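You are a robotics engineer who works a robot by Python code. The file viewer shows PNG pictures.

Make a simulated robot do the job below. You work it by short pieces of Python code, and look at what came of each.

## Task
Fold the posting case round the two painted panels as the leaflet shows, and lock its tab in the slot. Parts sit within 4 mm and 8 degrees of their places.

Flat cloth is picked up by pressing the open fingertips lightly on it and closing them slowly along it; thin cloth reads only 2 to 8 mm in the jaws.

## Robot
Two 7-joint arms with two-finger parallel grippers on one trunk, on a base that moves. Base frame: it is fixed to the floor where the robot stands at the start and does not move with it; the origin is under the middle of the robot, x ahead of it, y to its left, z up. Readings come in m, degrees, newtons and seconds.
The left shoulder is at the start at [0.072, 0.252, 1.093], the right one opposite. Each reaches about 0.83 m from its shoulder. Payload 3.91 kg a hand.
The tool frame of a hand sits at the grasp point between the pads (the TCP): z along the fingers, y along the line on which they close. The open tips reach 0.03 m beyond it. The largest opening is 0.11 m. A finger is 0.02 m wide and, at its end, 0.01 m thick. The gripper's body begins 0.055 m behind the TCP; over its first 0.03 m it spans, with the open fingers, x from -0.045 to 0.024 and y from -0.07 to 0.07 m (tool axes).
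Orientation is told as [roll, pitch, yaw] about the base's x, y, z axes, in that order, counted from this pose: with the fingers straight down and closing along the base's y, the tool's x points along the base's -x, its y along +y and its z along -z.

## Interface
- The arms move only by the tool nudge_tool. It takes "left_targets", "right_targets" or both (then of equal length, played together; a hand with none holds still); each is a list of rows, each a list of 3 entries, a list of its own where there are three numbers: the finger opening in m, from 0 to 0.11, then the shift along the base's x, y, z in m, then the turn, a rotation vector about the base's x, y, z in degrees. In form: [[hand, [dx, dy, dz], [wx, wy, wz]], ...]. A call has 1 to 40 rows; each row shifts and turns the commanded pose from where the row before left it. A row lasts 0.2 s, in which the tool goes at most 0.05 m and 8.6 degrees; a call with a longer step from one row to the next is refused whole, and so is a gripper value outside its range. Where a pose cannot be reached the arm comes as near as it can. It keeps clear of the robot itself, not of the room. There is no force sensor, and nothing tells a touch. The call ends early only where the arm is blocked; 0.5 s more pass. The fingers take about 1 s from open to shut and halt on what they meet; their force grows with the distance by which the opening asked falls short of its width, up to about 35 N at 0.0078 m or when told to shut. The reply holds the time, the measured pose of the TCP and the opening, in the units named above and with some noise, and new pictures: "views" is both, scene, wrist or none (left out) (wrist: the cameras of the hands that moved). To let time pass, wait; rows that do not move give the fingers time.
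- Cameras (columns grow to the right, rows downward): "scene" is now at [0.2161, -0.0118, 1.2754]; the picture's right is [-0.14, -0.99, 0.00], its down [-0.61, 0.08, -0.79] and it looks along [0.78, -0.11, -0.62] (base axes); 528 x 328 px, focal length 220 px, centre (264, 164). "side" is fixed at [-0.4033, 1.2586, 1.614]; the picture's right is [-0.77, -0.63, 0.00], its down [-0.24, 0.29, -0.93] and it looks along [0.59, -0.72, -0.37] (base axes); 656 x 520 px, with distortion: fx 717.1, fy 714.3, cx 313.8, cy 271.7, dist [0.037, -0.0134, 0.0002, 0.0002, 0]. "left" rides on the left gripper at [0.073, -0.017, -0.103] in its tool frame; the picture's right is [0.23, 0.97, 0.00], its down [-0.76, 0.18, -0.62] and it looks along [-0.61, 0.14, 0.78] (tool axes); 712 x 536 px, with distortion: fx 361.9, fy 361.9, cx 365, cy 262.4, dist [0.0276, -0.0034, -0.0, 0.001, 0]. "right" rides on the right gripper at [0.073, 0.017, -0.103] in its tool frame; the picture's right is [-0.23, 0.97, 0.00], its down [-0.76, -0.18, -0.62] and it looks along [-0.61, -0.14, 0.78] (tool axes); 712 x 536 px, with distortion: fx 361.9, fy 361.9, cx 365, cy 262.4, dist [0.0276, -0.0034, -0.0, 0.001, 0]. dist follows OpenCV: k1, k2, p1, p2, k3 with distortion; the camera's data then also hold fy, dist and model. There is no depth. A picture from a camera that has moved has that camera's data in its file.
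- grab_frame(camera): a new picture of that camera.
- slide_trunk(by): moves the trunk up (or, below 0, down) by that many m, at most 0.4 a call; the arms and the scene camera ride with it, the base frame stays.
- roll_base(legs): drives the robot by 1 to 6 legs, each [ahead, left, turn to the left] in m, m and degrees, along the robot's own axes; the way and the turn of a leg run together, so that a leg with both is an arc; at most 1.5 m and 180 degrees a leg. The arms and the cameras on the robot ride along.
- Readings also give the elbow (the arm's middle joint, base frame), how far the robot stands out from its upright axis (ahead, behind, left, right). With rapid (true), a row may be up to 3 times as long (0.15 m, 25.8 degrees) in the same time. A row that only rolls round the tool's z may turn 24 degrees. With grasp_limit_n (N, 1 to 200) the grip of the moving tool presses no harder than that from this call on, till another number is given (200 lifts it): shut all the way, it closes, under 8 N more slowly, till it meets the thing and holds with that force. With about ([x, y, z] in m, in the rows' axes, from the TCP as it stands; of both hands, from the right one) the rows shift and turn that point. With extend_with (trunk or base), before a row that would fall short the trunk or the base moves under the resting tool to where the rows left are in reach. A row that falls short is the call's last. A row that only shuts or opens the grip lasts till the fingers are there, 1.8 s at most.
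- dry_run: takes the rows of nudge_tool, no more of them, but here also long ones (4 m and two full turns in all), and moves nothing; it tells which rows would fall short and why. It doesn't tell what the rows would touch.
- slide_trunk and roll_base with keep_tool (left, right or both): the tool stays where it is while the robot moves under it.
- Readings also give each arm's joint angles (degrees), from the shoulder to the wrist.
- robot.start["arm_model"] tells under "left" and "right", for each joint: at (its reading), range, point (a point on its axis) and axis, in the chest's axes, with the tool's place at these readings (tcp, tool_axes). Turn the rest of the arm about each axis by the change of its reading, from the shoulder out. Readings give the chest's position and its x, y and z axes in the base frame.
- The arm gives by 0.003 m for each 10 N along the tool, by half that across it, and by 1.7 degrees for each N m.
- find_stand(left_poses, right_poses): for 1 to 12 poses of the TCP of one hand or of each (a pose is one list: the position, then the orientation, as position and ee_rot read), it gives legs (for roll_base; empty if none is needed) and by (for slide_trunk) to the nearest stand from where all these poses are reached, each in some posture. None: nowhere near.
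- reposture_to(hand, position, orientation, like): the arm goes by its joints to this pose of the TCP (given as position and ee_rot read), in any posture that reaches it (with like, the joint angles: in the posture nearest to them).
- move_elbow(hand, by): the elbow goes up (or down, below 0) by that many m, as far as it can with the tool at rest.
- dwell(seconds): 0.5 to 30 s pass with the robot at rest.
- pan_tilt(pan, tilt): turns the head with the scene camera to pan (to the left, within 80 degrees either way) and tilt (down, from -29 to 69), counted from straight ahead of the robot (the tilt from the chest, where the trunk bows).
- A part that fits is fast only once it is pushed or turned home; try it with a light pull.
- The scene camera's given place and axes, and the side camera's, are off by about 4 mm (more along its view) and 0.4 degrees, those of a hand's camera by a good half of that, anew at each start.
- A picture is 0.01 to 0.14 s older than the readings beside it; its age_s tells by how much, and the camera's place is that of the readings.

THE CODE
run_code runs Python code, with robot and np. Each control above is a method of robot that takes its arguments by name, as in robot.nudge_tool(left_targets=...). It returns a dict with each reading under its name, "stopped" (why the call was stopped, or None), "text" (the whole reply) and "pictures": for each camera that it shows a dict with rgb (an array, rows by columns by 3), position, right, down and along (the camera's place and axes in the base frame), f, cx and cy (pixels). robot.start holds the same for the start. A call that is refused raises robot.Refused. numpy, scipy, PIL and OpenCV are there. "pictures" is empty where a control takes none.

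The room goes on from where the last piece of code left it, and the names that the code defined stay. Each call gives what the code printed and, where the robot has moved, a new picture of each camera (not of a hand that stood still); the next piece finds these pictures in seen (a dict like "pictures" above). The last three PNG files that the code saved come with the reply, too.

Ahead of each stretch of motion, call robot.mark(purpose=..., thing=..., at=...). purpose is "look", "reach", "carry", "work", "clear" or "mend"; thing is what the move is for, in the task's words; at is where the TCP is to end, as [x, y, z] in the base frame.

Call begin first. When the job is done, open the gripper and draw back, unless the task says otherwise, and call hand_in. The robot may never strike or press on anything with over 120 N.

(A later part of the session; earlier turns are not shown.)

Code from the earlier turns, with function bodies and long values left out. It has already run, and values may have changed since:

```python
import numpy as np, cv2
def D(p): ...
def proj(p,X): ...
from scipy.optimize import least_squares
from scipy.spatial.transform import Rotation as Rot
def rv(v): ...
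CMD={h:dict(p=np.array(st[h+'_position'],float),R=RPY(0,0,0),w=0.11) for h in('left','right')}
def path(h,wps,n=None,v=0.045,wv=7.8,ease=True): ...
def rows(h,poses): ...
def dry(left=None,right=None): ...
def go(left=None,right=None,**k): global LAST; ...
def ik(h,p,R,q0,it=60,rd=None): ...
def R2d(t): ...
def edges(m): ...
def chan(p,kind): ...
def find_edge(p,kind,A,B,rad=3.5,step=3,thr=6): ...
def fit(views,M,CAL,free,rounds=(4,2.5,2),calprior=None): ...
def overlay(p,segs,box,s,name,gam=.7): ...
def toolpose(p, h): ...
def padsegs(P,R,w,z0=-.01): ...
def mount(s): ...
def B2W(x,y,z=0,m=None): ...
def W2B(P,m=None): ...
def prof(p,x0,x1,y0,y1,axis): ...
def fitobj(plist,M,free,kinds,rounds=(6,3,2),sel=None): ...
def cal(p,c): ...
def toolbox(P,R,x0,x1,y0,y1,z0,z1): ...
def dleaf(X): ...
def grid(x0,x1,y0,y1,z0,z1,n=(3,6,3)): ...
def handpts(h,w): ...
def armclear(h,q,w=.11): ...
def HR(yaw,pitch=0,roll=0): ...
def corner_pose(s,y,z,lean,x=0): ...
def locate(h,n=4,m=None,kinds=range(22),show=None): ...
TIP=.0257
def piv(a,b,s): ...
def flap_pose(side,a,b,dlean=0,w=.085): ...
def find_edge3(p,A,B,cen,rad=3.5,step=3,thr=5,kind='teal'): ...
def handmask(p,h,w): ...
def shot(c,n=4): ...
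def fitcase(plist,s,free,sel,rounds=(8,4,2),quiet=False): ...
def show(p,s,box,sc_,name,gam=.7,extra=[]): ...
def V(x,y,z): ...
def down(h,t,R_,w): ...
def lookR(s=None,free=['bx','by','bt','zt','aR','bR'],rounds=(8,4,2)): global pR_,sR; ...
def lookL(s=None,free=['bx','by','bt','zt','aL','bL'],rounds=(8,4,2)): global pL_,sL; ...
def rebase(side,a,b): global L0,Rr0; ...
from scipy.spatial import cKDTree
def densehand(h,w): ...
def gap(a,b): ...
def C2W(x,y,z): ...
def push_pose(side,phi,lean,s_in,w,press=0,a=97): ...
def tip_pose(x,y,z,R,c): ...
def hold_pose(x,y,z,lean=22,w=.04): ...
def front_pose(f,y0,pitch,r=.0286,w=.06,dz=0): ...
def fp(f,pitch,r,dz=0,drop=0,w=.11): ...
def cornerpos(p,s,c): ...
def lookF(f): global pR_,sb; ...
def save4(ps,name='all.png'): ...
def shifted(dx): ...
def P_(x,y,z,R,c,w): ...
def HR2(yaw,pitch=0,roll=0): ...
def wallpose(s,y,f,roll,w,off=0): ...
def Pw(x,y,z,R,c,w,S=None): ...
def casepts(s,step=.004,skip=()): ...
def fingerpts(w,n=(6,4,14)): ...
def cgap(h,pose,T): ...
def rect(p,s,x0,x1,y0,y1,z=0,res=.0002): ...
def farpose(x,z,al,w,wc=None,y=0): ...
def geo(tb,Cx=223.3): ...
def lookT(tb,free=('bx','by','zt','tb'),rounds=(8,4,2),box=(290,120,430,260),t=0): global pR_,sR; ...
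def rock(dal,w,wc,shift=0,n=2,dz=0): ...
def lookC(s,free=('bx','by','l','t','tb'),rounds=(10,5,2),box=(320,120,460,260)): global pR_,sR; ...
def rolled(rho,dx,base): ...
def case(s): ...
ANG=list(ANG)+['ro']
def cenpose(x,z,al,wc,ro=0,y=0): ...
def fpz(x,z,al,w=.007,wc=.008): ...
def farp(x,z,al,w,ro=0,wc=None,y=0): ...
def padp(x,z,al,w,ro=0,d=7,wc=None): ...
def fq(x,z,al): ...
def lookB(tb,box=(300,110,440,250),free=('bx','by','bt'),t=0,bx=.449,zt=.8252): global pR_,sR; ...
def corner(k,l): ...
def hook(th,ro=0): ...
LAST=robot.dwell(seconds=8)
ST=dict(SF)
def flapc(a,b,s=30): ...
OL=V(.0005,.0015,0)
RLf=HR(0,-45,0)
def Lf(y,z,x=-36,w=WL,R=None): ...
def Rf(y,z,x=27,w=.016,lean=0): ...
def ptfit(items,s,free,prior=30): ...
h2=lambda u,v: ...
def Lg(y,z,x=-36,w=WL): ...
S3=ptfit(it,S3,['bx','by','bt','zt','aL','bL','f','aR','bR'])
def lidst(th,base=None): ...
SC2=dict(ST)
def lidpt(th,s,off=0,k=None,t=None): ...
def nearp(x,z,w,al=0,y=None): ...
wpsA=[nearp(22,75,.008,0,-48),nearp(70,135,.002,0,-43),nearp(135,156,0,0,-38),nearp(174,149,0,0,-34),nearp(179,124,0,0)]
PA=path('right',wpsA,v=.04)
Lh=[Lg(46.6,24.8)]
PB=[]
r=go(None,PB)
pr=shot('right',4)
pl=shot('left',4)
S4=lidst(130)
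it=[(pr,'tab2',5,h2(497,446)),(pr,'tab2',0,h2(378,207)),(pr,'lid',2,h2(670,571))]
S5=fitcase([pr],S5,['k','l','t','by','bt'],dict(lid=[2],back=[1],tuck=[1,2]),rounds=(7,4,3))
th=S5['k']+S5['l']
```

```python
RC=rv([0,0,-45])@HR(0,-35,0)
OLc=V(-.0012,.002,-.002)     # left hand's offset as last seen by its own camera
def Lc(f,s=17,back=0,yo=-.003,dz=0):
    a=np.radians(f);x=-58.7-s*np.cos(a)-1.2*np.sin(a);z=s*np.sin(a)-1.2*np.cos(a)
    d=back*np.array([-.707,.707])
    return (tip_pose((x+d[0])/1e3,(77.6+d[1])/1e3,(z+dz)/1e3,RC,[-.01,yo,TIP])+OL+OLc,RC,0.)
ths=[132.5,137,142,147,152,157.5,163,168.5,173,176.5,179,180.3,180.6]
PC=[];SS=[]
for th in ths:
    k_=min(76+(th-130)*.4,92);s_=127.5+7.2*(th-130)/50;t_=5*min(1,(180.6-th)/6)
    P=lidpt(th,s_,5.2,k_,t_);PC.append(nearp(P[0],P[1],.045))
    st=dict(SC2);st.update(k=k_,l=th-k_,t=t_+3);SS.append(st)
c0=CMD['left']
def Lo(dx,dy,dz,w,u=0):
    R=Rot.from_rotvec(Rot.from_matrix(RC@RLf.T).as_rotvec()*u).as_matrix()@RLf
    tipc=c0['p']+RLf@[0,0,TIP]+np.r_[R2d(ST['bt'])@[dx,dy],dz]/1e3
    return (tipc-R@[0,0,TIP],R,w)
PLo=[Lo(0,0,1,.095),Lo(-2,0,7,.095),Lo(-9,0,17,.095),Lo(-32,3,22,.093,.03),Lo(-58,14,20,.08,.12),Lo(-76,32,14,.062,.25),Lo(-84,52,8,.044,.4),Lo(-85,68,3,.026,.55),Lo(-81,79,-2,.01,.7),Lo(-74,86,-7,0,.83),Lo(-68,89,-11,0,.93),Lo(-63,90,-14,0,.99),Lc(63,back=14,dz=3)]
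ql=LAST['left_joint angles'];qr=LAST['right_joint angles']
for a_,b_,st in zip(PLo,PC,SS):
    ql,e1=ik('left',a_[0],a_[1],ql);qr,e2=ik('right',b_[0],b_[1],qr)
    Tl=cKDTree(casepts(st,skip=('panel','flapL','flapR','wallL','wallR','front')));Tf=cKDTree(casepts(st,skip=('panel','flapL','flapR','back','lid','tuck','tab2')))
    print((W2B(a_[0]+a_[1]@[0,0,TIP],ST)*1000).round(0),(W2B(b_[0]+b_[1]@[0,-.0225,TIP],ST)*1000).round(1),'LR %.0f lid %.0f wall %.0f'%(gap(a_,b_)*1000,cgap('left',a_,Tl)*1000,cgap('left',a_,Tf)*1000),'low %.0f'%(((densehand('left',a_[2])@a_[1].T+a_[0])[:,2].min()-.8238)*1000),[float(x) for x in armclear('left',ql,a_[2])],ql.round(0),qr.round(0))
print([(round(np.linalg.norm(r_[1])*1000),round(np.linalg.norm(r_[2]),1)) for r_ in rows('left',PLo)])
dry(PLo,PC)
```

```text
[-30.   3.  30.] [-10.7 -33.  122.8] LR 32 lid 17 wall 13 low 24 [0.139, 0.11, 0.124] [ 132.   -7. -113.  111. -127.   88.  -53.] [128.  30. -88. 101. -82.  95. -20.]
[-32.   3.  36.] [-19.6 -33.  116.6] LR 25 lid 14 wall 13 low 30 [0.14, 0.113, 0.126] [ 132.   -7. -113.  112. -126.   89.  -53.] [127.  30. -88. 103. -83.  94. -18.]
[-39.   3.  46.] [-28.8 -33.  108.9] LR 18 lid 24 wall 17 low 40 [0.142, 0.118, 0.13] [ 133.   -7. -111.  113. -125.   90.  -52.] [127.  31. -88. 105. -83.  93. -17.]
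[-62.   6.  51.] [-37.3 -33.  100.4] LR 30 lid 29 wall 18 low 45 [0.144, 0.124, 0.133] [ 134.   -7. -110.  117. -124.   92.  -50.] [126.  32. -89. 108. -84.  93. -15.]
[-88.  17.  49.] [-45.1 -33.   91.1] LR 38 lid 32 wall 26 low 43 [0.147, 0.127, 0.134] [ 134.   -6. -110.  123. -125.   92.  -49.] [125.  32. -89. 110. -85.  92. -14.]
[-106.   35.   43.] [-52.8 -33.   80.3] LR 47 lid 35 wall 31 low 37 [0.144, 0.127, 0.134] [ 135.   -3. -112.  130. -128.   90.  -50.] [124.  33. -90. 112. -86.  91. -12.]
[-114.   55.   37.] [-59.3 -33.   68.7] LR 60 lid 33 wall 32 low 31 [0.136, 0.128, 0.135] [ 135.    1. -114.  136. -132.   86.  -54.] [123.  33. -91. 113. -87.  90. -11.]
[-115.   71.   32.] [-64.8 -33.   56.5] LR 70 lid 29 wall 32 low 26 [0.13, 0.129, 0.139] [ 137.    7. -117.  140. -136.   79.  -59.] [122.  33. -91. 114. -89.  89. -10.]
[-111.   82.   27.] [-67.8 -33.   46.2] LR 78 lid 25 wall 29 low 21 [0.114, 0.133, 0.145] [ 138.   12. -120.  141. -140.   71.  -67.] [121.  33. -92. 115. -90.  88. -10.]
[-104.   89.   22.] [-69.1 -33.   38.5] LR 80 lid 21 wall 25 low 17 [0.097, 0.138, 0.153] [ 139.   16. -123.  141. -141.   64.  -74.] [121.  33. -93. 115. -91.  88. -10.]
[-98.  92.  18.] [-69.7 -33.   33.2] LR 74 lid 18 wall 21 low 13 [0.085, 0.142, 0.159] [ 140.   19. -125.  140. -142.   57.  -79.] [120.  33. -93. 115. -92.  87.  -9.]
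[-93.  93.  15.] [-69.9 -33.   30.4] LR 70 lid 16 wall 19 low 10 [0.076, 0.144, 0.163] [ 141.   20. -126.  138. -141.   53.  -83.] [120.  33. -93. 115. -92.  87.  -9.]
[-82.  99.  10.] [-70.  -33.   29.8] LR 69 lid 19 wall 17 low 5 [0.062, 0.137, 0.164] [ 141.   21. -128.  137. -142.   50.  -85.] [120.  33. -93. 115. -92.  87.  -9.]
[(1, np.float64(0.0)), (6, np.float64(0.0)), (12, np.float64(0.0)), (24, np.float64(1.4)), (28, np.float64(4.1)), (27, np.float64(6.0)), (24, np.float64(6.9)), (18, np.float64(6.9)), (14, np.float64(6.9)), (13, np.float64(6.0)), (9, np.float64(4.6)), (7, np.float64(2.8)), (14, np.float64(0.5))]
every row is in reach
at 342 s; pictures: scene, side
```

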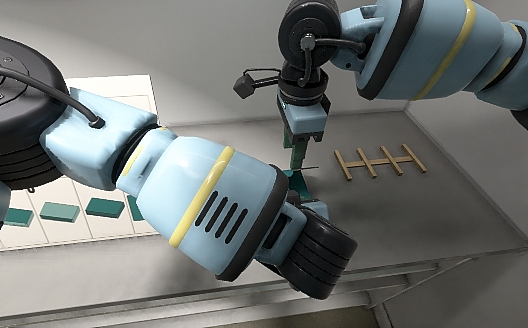

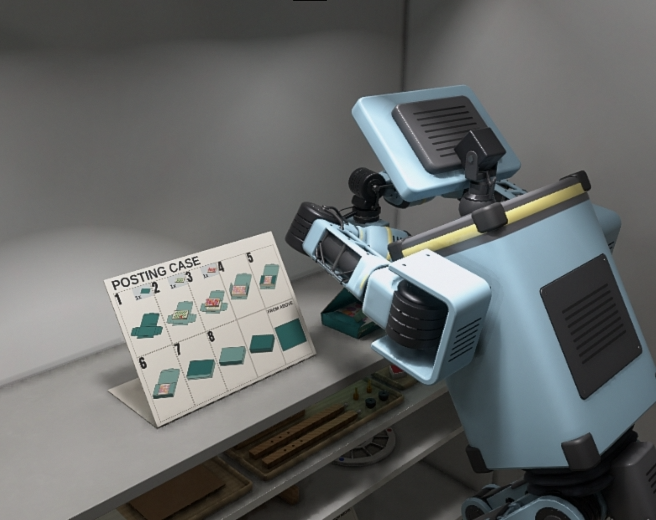

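```python
PLo[9]=Lo(-74,86,-6,0,.83);PLo[10]=Lo(-65,91,-11,0,.93);PLo[11]=Lo(-57,94,-15,0,.99);PLo[12]=Lc(63,back=14,dz=5)
PC[-2]=(PC[-2][0]-V(0,0,.0004),)+PC[-2][1:];PC[-1]=(PC[-1][0]-V(0,0,.0013),)+PC[-1][1:]
robot.mark(purpose='work',thing='lid of the posting case',at=[float(a) for a in PC[-1][0]])
r=go(PLo,PC)
pr=shot('right',4);pl=shot('left',4)
S6=dict(SC2);S6.update(k=92,l=88.3,t=3,aL=92,bL=88,aR=92,bR=88)
S6l=dict(S6);S6l.update({k_:S3[k_] for k_ in('bx','by','bt','zt')})
show(pr,S6,(0,0,712,450),2,'o1.png');show(pl,S6l,(0,0,712,450),2,'o2.png')
```

```text
left [0.4507, 0.0467, 0.8581] [-0.4, -35.2, -49.2] w 0.0122 err mm [-1.6 -1.8  0.2] deg [-0.4  0.1 -0.1] elbow [0.4731, 0.3743, 1.1791] q [139.7, 22.2, -126.0, 136.9, -141.1, 51.3, -86.5]
right [0.4833, -0.0958, 0.88] [0.2, -0.1, -94.5] w 0.0452 err mm [-2.3  0.9  0.8] deg [-0.1 -0.2 -0.2] elbow [0.3831, -0.3884, 1.089] q [119.7, 33.4, -93.2, 116.0, -92.3, 87.1, -8.5]
t 344.7 stopped None out [0.492, 0.305, 0.431, 0.472] chest [0.1171, 0.0524, 1.1024]
at 345 s; pictures: scene, right, left, side, o1.png, o2.png
```

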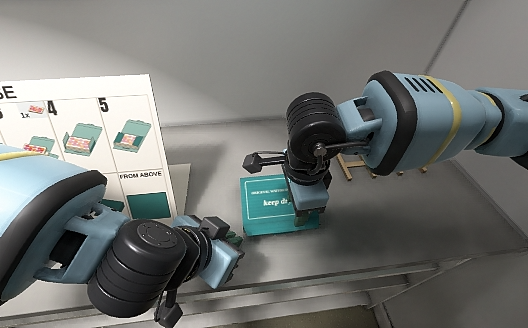

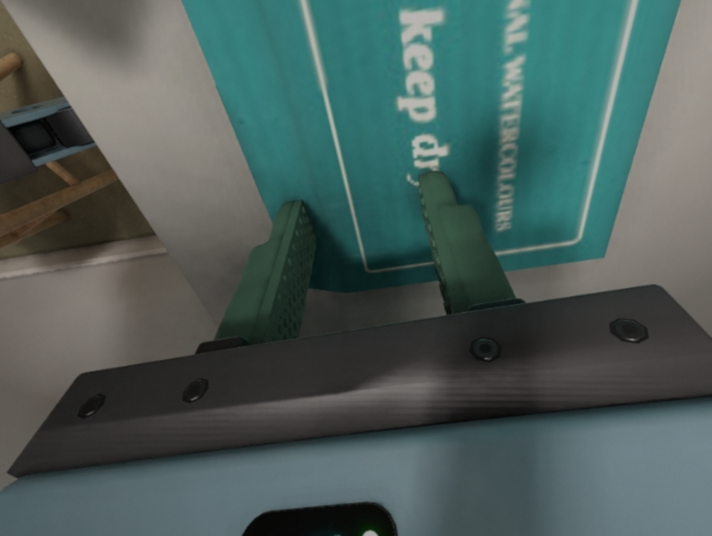

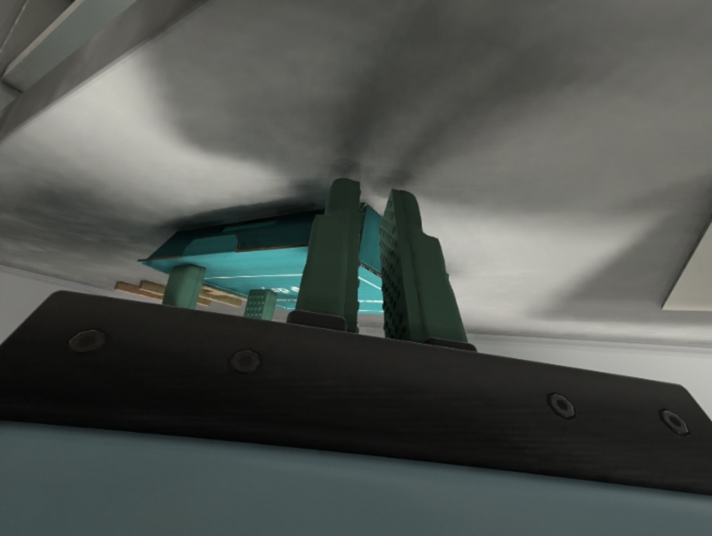

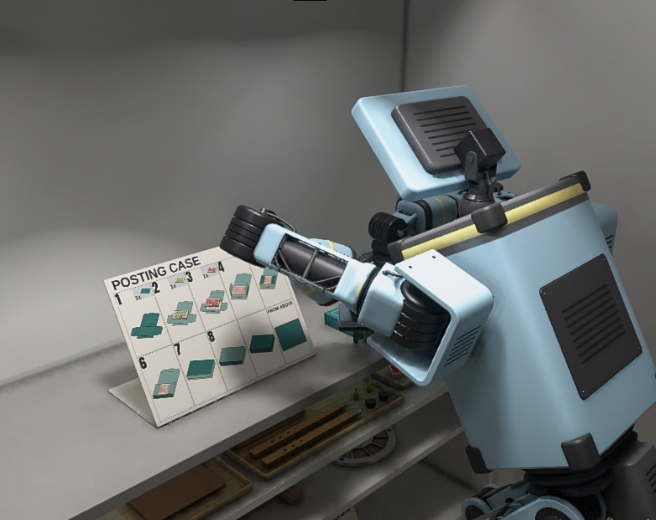

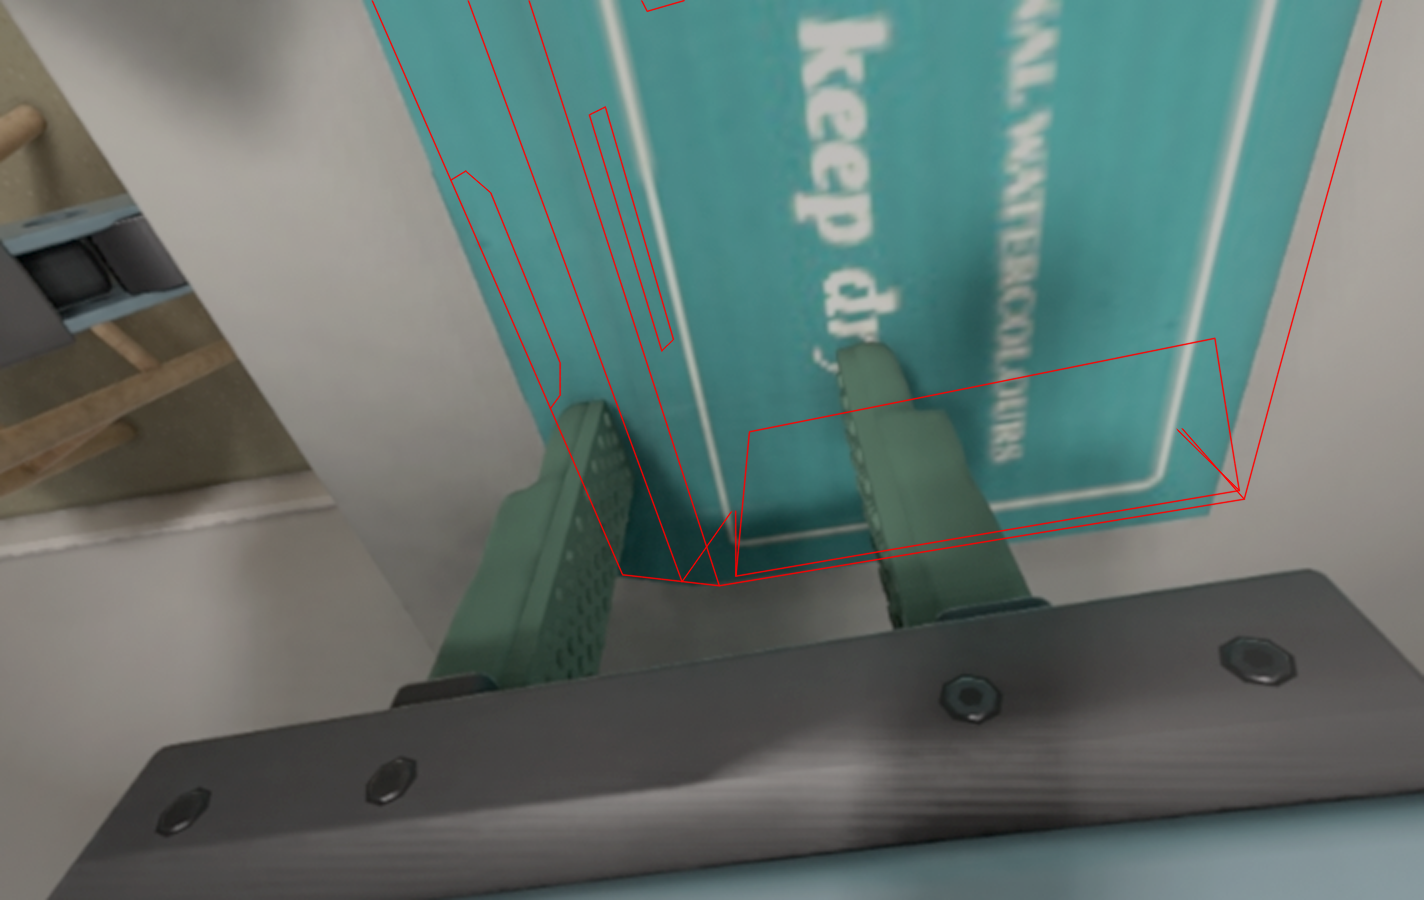

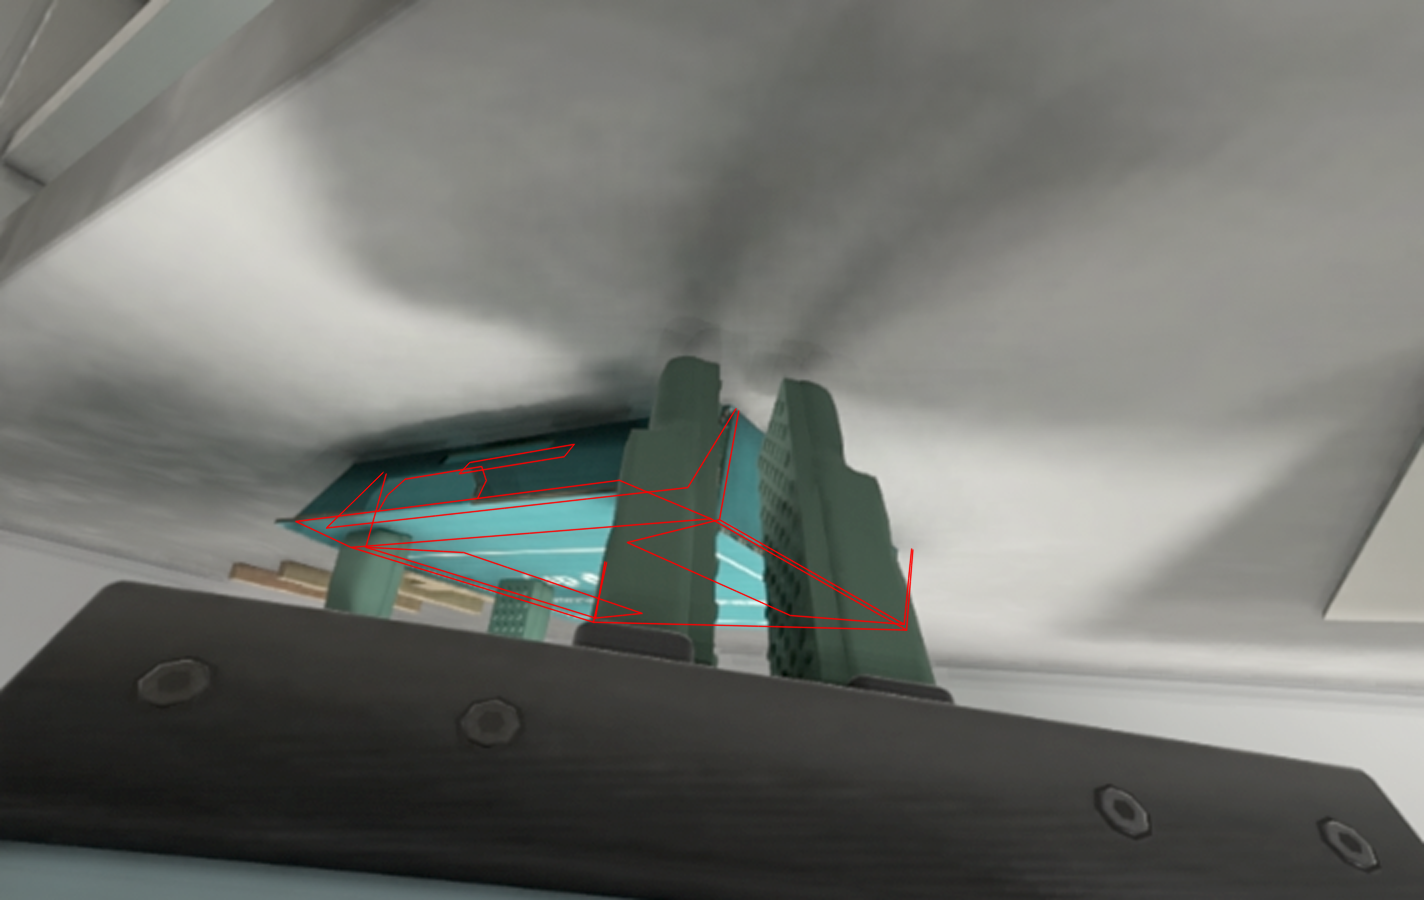

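```python
pl0=pl
pr=shot('right',5);pl=shot('left',5);psn=shot('scene',5)
g=robot.grab_frame(camera='left');print({k:v for k,v in g.items() if k not in('text','pictures')})
S7=fitcase([pr],S6,['bx','by','bt','t'],dict(lid=[2],back=[1],tuck=[1,2]),rounds=(18,10,5,3))
show(pr,S7,(0,0,712,350),2,'o1.png')
overlay(pl,[],(120,170,420,330),5,'o2.png',.55)
show(psn,S7,(200,140,360,260),8,'o3.png')
print('near',cornerpos(pr,S7,[0,-.0226,TIP]),'far',cornerpos(pr,S7,[0,.0226,TIP]))
```

```text
{'stopped': None, 'taken': ''}
n [272] rms 0.23 {'bx': 532.0, 'by': -68.7, 'bt': -7.0, 't': 3.3}
near [-66.6 -33.6  29.3] far [-21.5 -31.6  29.5]
at 345 s; pictures: o1.png, o2.png, o3.png
```

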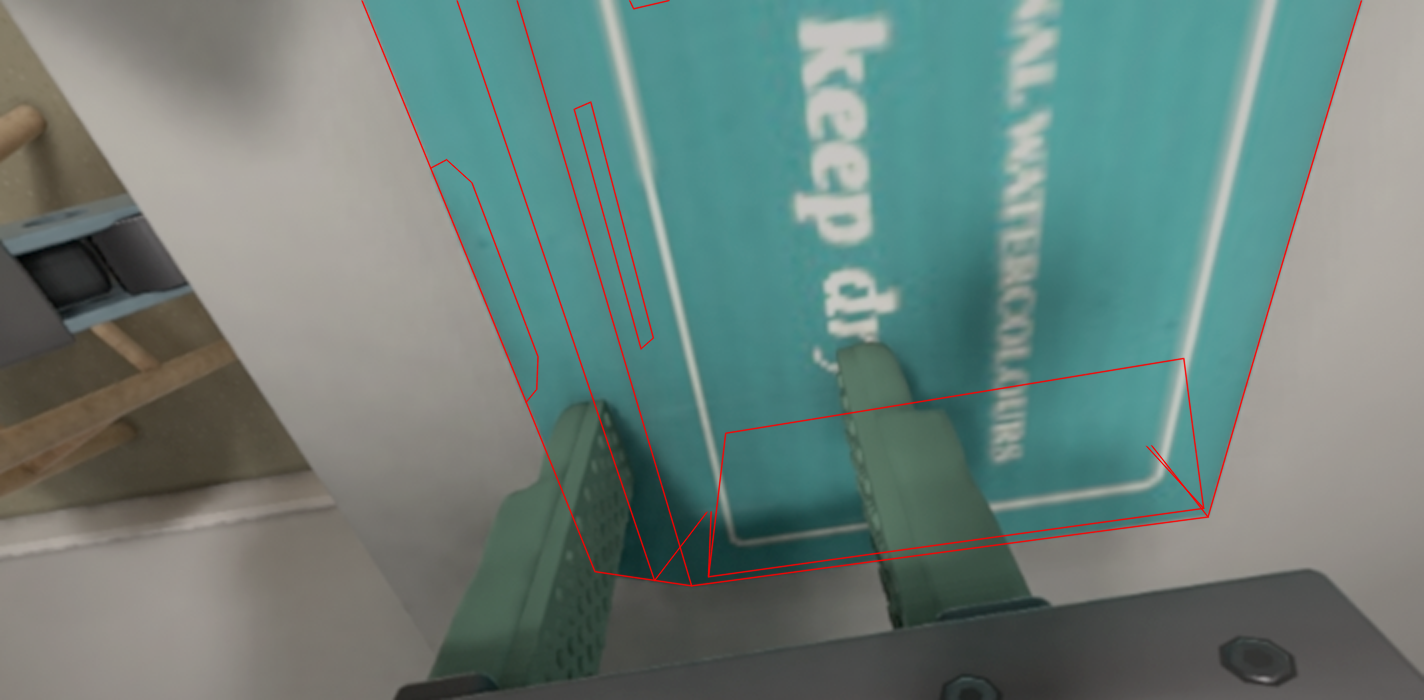

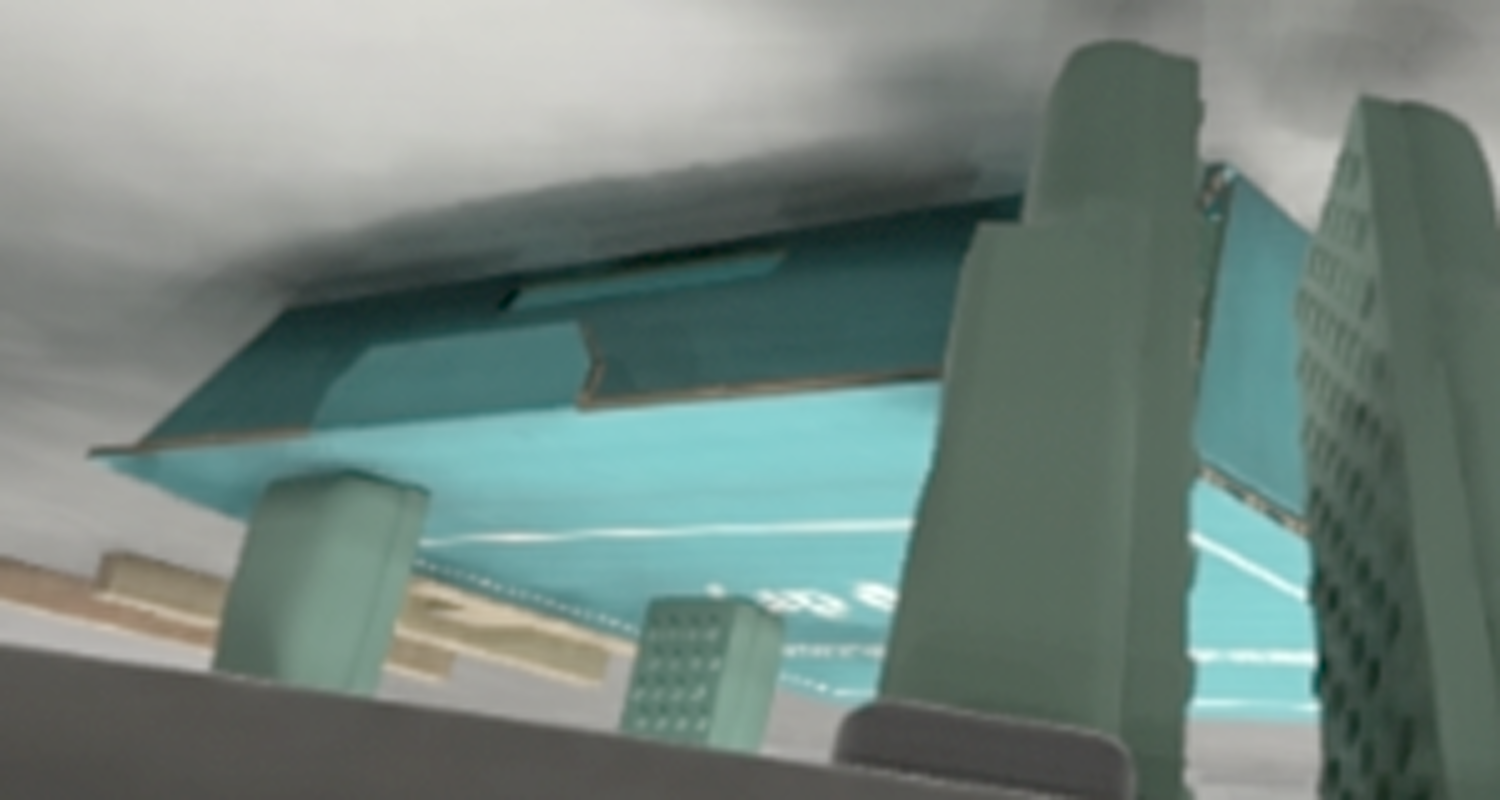

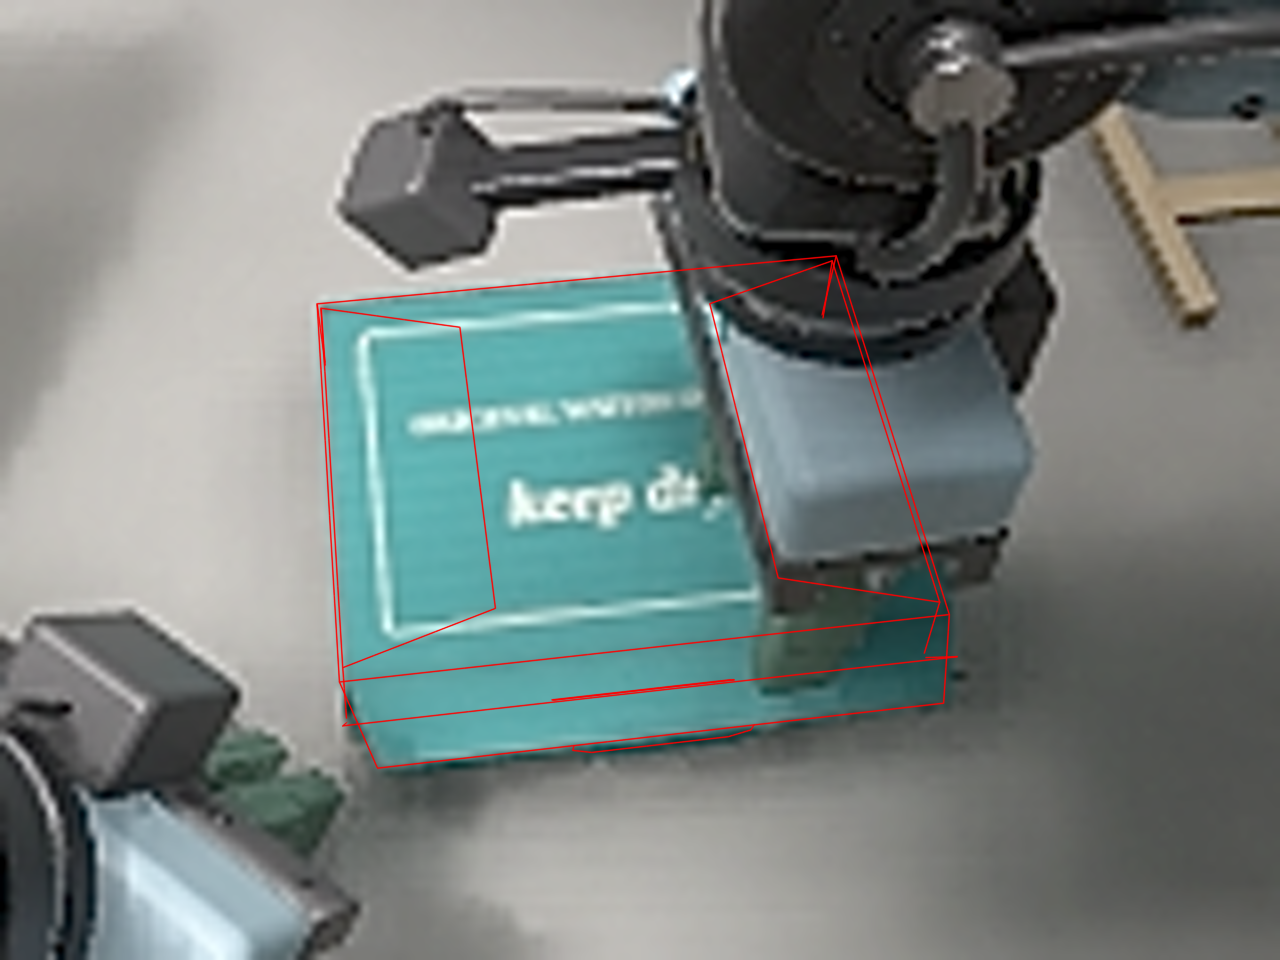

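```python
def u2(a): return np.array([np.cos(np.radians(a)),np.sin(np.radians(a))])
def mp(nm,s_,y,off,m):
    "point on a part: s_ from its crease, y across, off outward from the inner face (mm)"
    if nm=='front': a=180-m['f'];P=np.array([-58.7,0])+s_*u2(a)+off*u2(a+90)
    elif nm in('lid','tuck','tab','back'):
        P=np.array([58.7,0.]);a=m['k']
        for n_,L_,key in(('back',30,'l'),('lid',119.6,'t'),('tuck',22.7,'tb'),('tab',10.2,None)):
            if n_==nm: P=P+s_*u2(a)+off*u2(a-90);break
            P=P+L_*u2(a);a+=m[key]
    elif nm in('wallL','wallR'):
        Q=np.array([77.6,0])+s_*u2(m['a'+nm[-1]])+off*u2(m['a'+nm[-1]]-90)
        return B2W(y/1e3,Q[0]/1e3*(1 if nm=='wallL' else -1),Q[1]/1e3,m)
    return B2W(P[0]/1e3,y/1e3,P[1]/1e3,m)
def ofit(items,s,free,sig=None,lines=()):
    sc_=np.array([1 if k in ANG else (.01745 if k=='bt' else .001) for k in free]);x0=np.array([s[k] for k in free],float)
    sg=np.array([(sig or {}).get(k,20) for k in free])
    def mk(x): m=dict(s);m.update(zip(free,x));return m
    def rs(x):
        m=mk(x);o=[(x-x0)/sc_/sg*.5]
        for p,d,uv in items: o.append(proj(p,[mp(*d,m)])[0]-uv)
        for p,d1,d2,uv in lines:
            a,b=proj(p,[mp(*d1,m),mp(*d2,m)]);t_=(b-a)/np.linalg.norm(b-a);o.append([(uv-a)@[-t_[1],t_[0]]])
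        return np.concatenate(o)
    so=least_squares(rs,x0,x_scale=sc_);m=mk(so.x);sd_=np.sqrt(np.diag(np.linalg.inv(so.jac.T@so.jac)))*.5/sc_
    print('res',so.fun[len(free):].round(1));print({k:(round(float(m[k] if k in ANG else np.degrees(m[k]) if k=='bt' else m[k]*1000),1),round(float(e_),1)) for k,e_ in zip(free,sd_)})
    print('tuck hinge',(W2B(mp('lid',119.6,0,0,m),m)*1000).round(1),'tab tip',(W2B(mp('tab',10.2,0,.6,m),m)*1000).round(1))
    return m
c5=lambda u,v,o=(120,170),s=5:np.array([o[0]+(u+.5)/s-.5,o[1]+(v+.5)/s-.5])
it=[(pl,('front',0,-77.6,1.2),c5(290,308)),(pl,('front',3.3,23.8,1.2),c5(790,249)),(pl,('front',8.7,23.8,1.2),c5(775,270)),(pl,('front',8.7,-23.8,1.2),c5(497,310)),
    (pl,('tuck',22.7,-69.8,.6),c5(89,452)),(pl,('tuck',22.7,22.2,.6),c5(586,404)),(pl,('tab',10.2,17.2,1.2),c5(577,322)),(pl,('tab',10.2,-17.2,1.2),c5(365,348)),
    (pl,('wallL',0,-57.5,1.2),c5(1230,172)),(pl,('wallL',28,-57.5,1.2),c5(1200,455))]
ln=[(pl,('tuck',22.7,-69.8,.6),('tuck',22.7,69.8,.6),c5(940,375)),(pl,('front',0,-77.6,1.2),('front',0,77.6,1.2),c5(1020,195)),(pl,('front',0,-77.6,1.2),('front',28.6,-77.6,1.2),c5(145,440)),
    (pl,('lid',0,77.6,1.2),('lid',119.6,77.6,1.2),c5(1300,533)),(pl,('lid',0,77.6,1.2),('lid',119.6,77.6,1.2),c5(1205,480)),(pl,('lid',0,-77.6,1.2),('lid',119.6,-77.6,1.2),c5(620,630)),(pl,('lid',0,-77.6,1.2),('lid',0,77.6,1.2),c5(1250,720))]
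S8=ofit(it,S7,['bx','by','bt','zt','f','k','l','t','tb','aL'],lines=ln)
show(pl,S8,(120,170,420,330),5,'o2.png',.55)
print('left far edge',cornerpos(pl,S8,[-.01,-.003,TIP]),'low',cornerpos(pl,S8,[.01,0,TIP]))
print('cmd',W2B(CMD['left']['p']+RC@[-.01,-.003,TIP],S8)*1000)
```

```text
res [ 0.2 -0.5  1.  -0.9 -1.   0.9 -0.5  0.4  0.3  0.2 -1.5  1.3 -0.2 -1.3  1.6 -1.3  0.6  1.3 -0.1 -1.3 -0.8  0.2 -0.1  0.5 -0.7  0.8 -0.1]
{'bx': (528.9, 0.4), 'by': (-71.5, 0.7), 'bt': (-7.3, 0.2), 'zt': (822.0, 0.3), 'f': (62.3, 0.8), 'k': (87.2, 0.5), 'l': (93.8, 0.5), 't': (-4.0, 0.8), 'tb': (102.9, 1.7), 'aL': (88.5, 0.7)}
tuck hinge [-59.4  -0.   27.8] tab tip [-80.9   0.   18.9]
left far edge [-76.4  88.7  21.1] low [-86.6 101.8   9.6]
cmd [-76.2524  91.7453  20.5973]
at 345 s; pictures: o2.png
```

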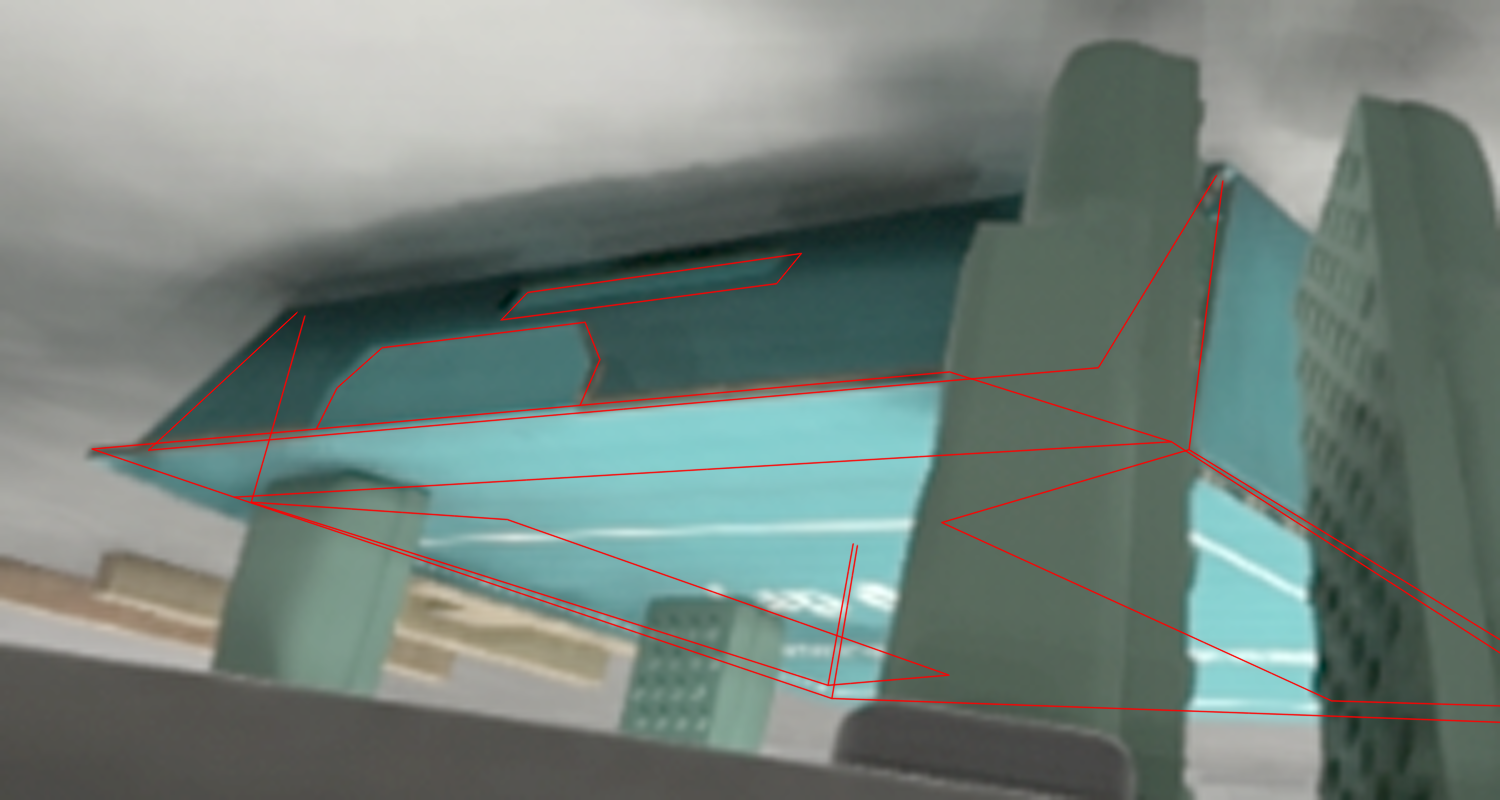

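```python
SL=dict(S8);DLc=np.array([.15,3.05,-.5])
def Lc(f,s=18.5,back=0,yo=-.003,dz=0):
    a=np.radians(f);P=np.array([-58.7-s*np.cos(a)-1.2*np.sin(a)-.707*back,77.6+.707*back,s*np.sin(a)-1.2*np.cos(a)+dz])+DLc
    return (B2W(*(P/1e3),SL)-RC@[-.01,yo,TIP],RC,0.)
R0c=(CMD['right']['p'].copy(),CMD['right']['R'].copy(),.045)
PLw=[Lc(62,back=11,dz=4),Lc(62,back=6,dz=2),Lc(62,back=1.5,dz=.5),Lc(69),Lc(76),Lc(81),Lc(83)]
PRw=[(R0c[0]-V(0,0,d),R0c[1],.045) for d in (.0012,.0024,.0028)]
robot.mark(purpose='work',thing='front wall of the posting case',at=[float(a) for a in PLw[-1][0]])
r=go(PLw,PRw)
pr=shot('right',5);pl=shot('left',5)
S9=dict(S8);S9['f']=83
show(pl,S9,(120,170,420,330),5,'o1.png',.55);overlay(pl,[],(120,170,420,330),5,'o2.png',.55)
S7b=fitcase([pr],S7,['bx','by','bt','t'],dict(lid=[2],back=[1],tuck=[1,2]),rounds=(8,5,3))
print('near',cornerpos(pr,S7b,[0,-.0226,TIP]),'far',cornerpos(pr,S7b,[0,.0226,TIP]))
```

```text
left [0.4634, 0.0352, 0.8545] [-0.3, -35.0, -49.2] w 0.0 err mm [-1.6 -0.5 -0.5] deg [-0.2  0.2 -0. ] elbow [0.4747, 0.3638, 1.1795] q [139.1, 20.4, -125.6, 133.3, -139.5, 49.7, -87.9]
right [0.4856, -0.0963, 0.8798] [0.4, -0.1, -94.6] w 0.0452 err mm [0.  0.4 3.4] deg [-0.1 -0.4 -0.3] elbow [0.3854, -0.3857, 1.0859] q [119.6, 33.5, -93.3, 115.9, -92.6, 87.0, -8.5]
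t 346.5 stopped None out [0.493, 0.305, 0.421, 0.473] chest [0.1167, 0.0527, 1.1025]
n [275] rms 0.19 {'bx': 533.2, 'by': -69.5, 'bt': -7.7, 't': 7.6}
near [-66.2 -34.8  28.1] far [-21.1 -32.4  28.5]
at 347 s; pictures: scene, left, side, o1.png, o2.png
```

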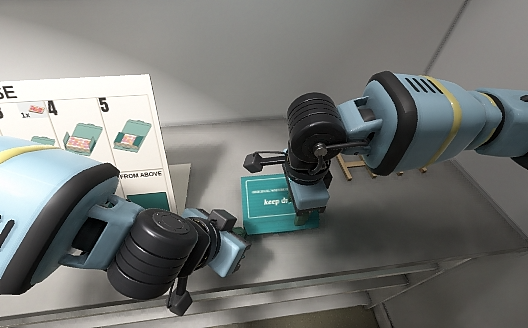

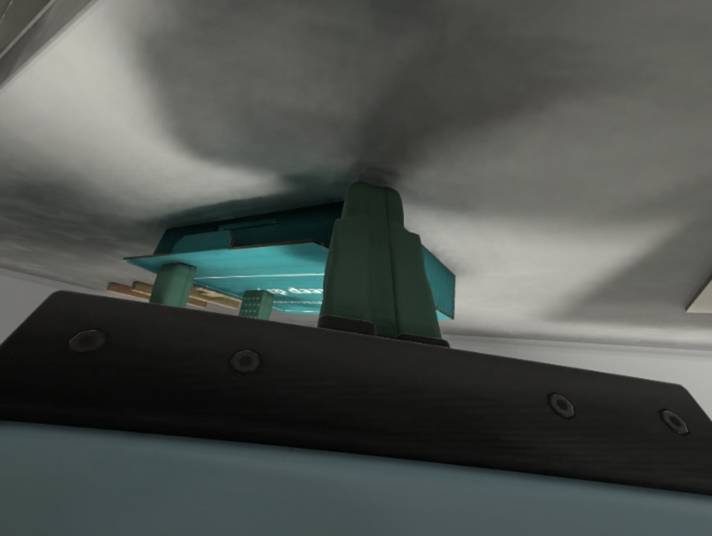

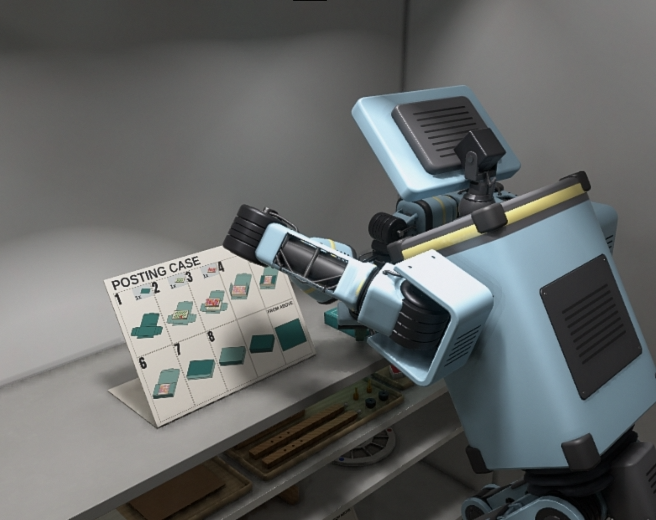

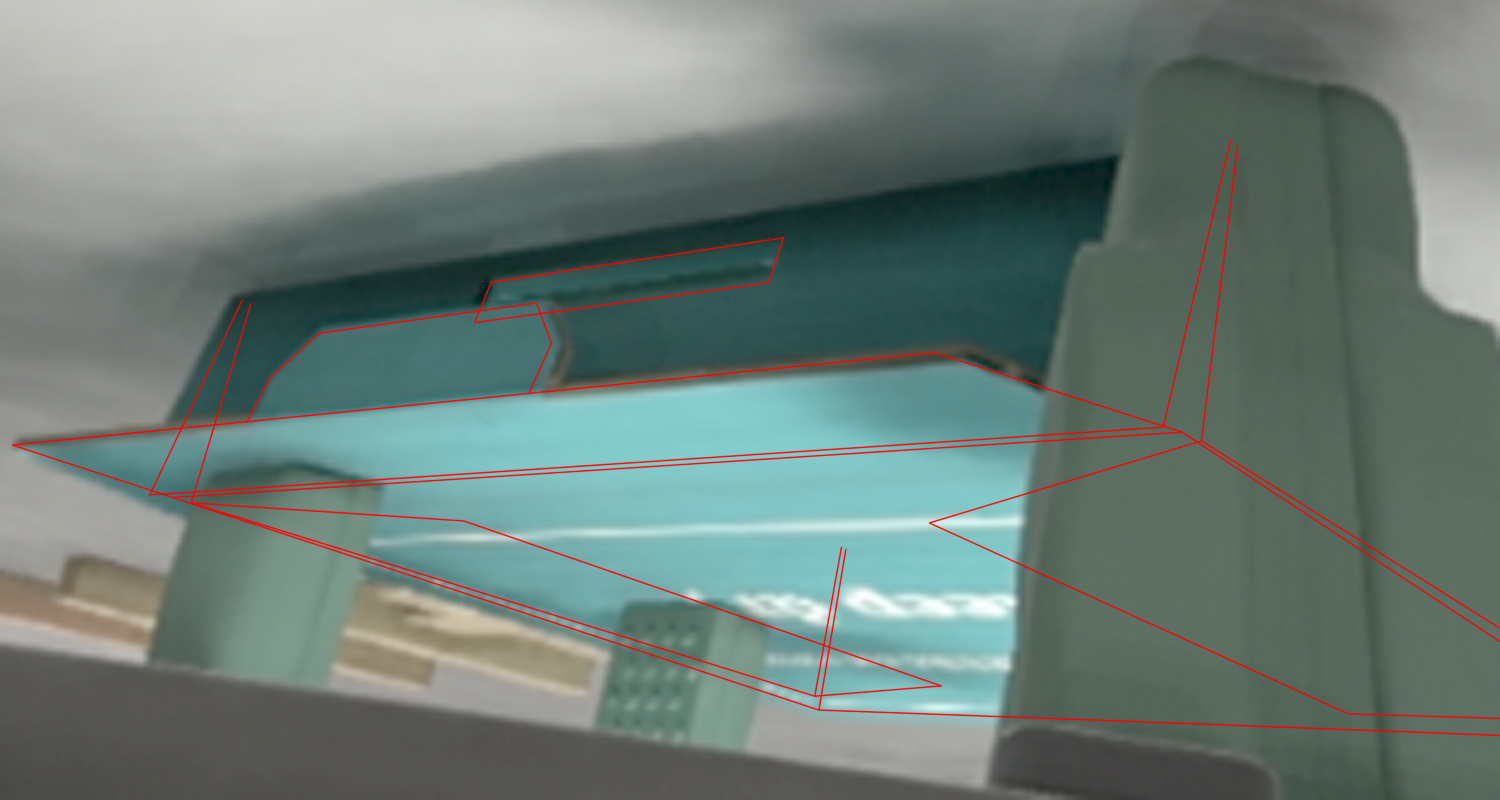

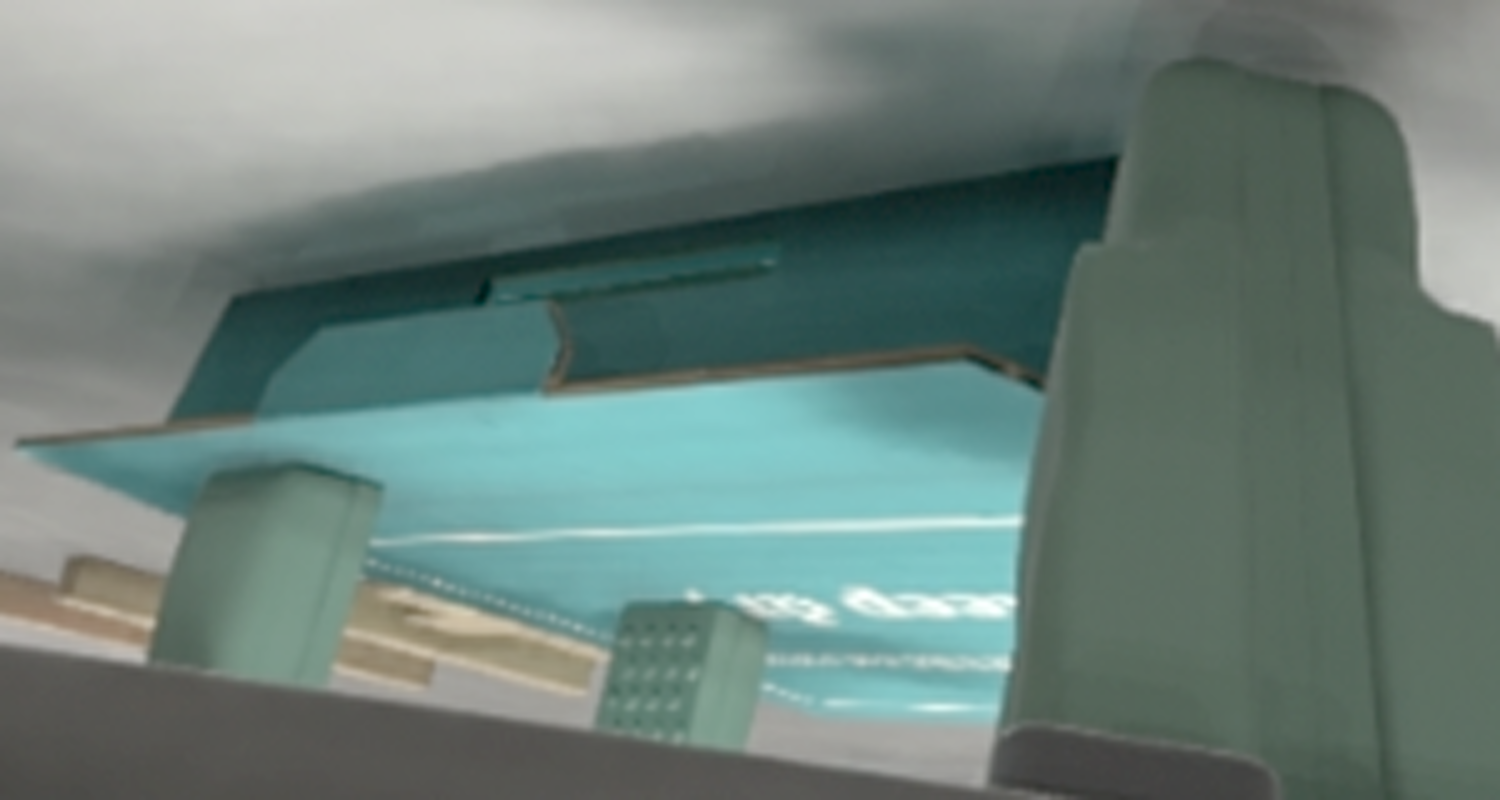

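```python
pl=shot('left',12)
overlay(pl,[],(410,240,480,330),12,'o1.png',.6)
show(pl,S9,(410,240,480,330),12,'o2.png',.6)
overlay(pl,[],(110,190,350,290),7,'o3.png',.45)
```

```text
at 347 s; pictures: o1.png, o2.png, o3.png
```

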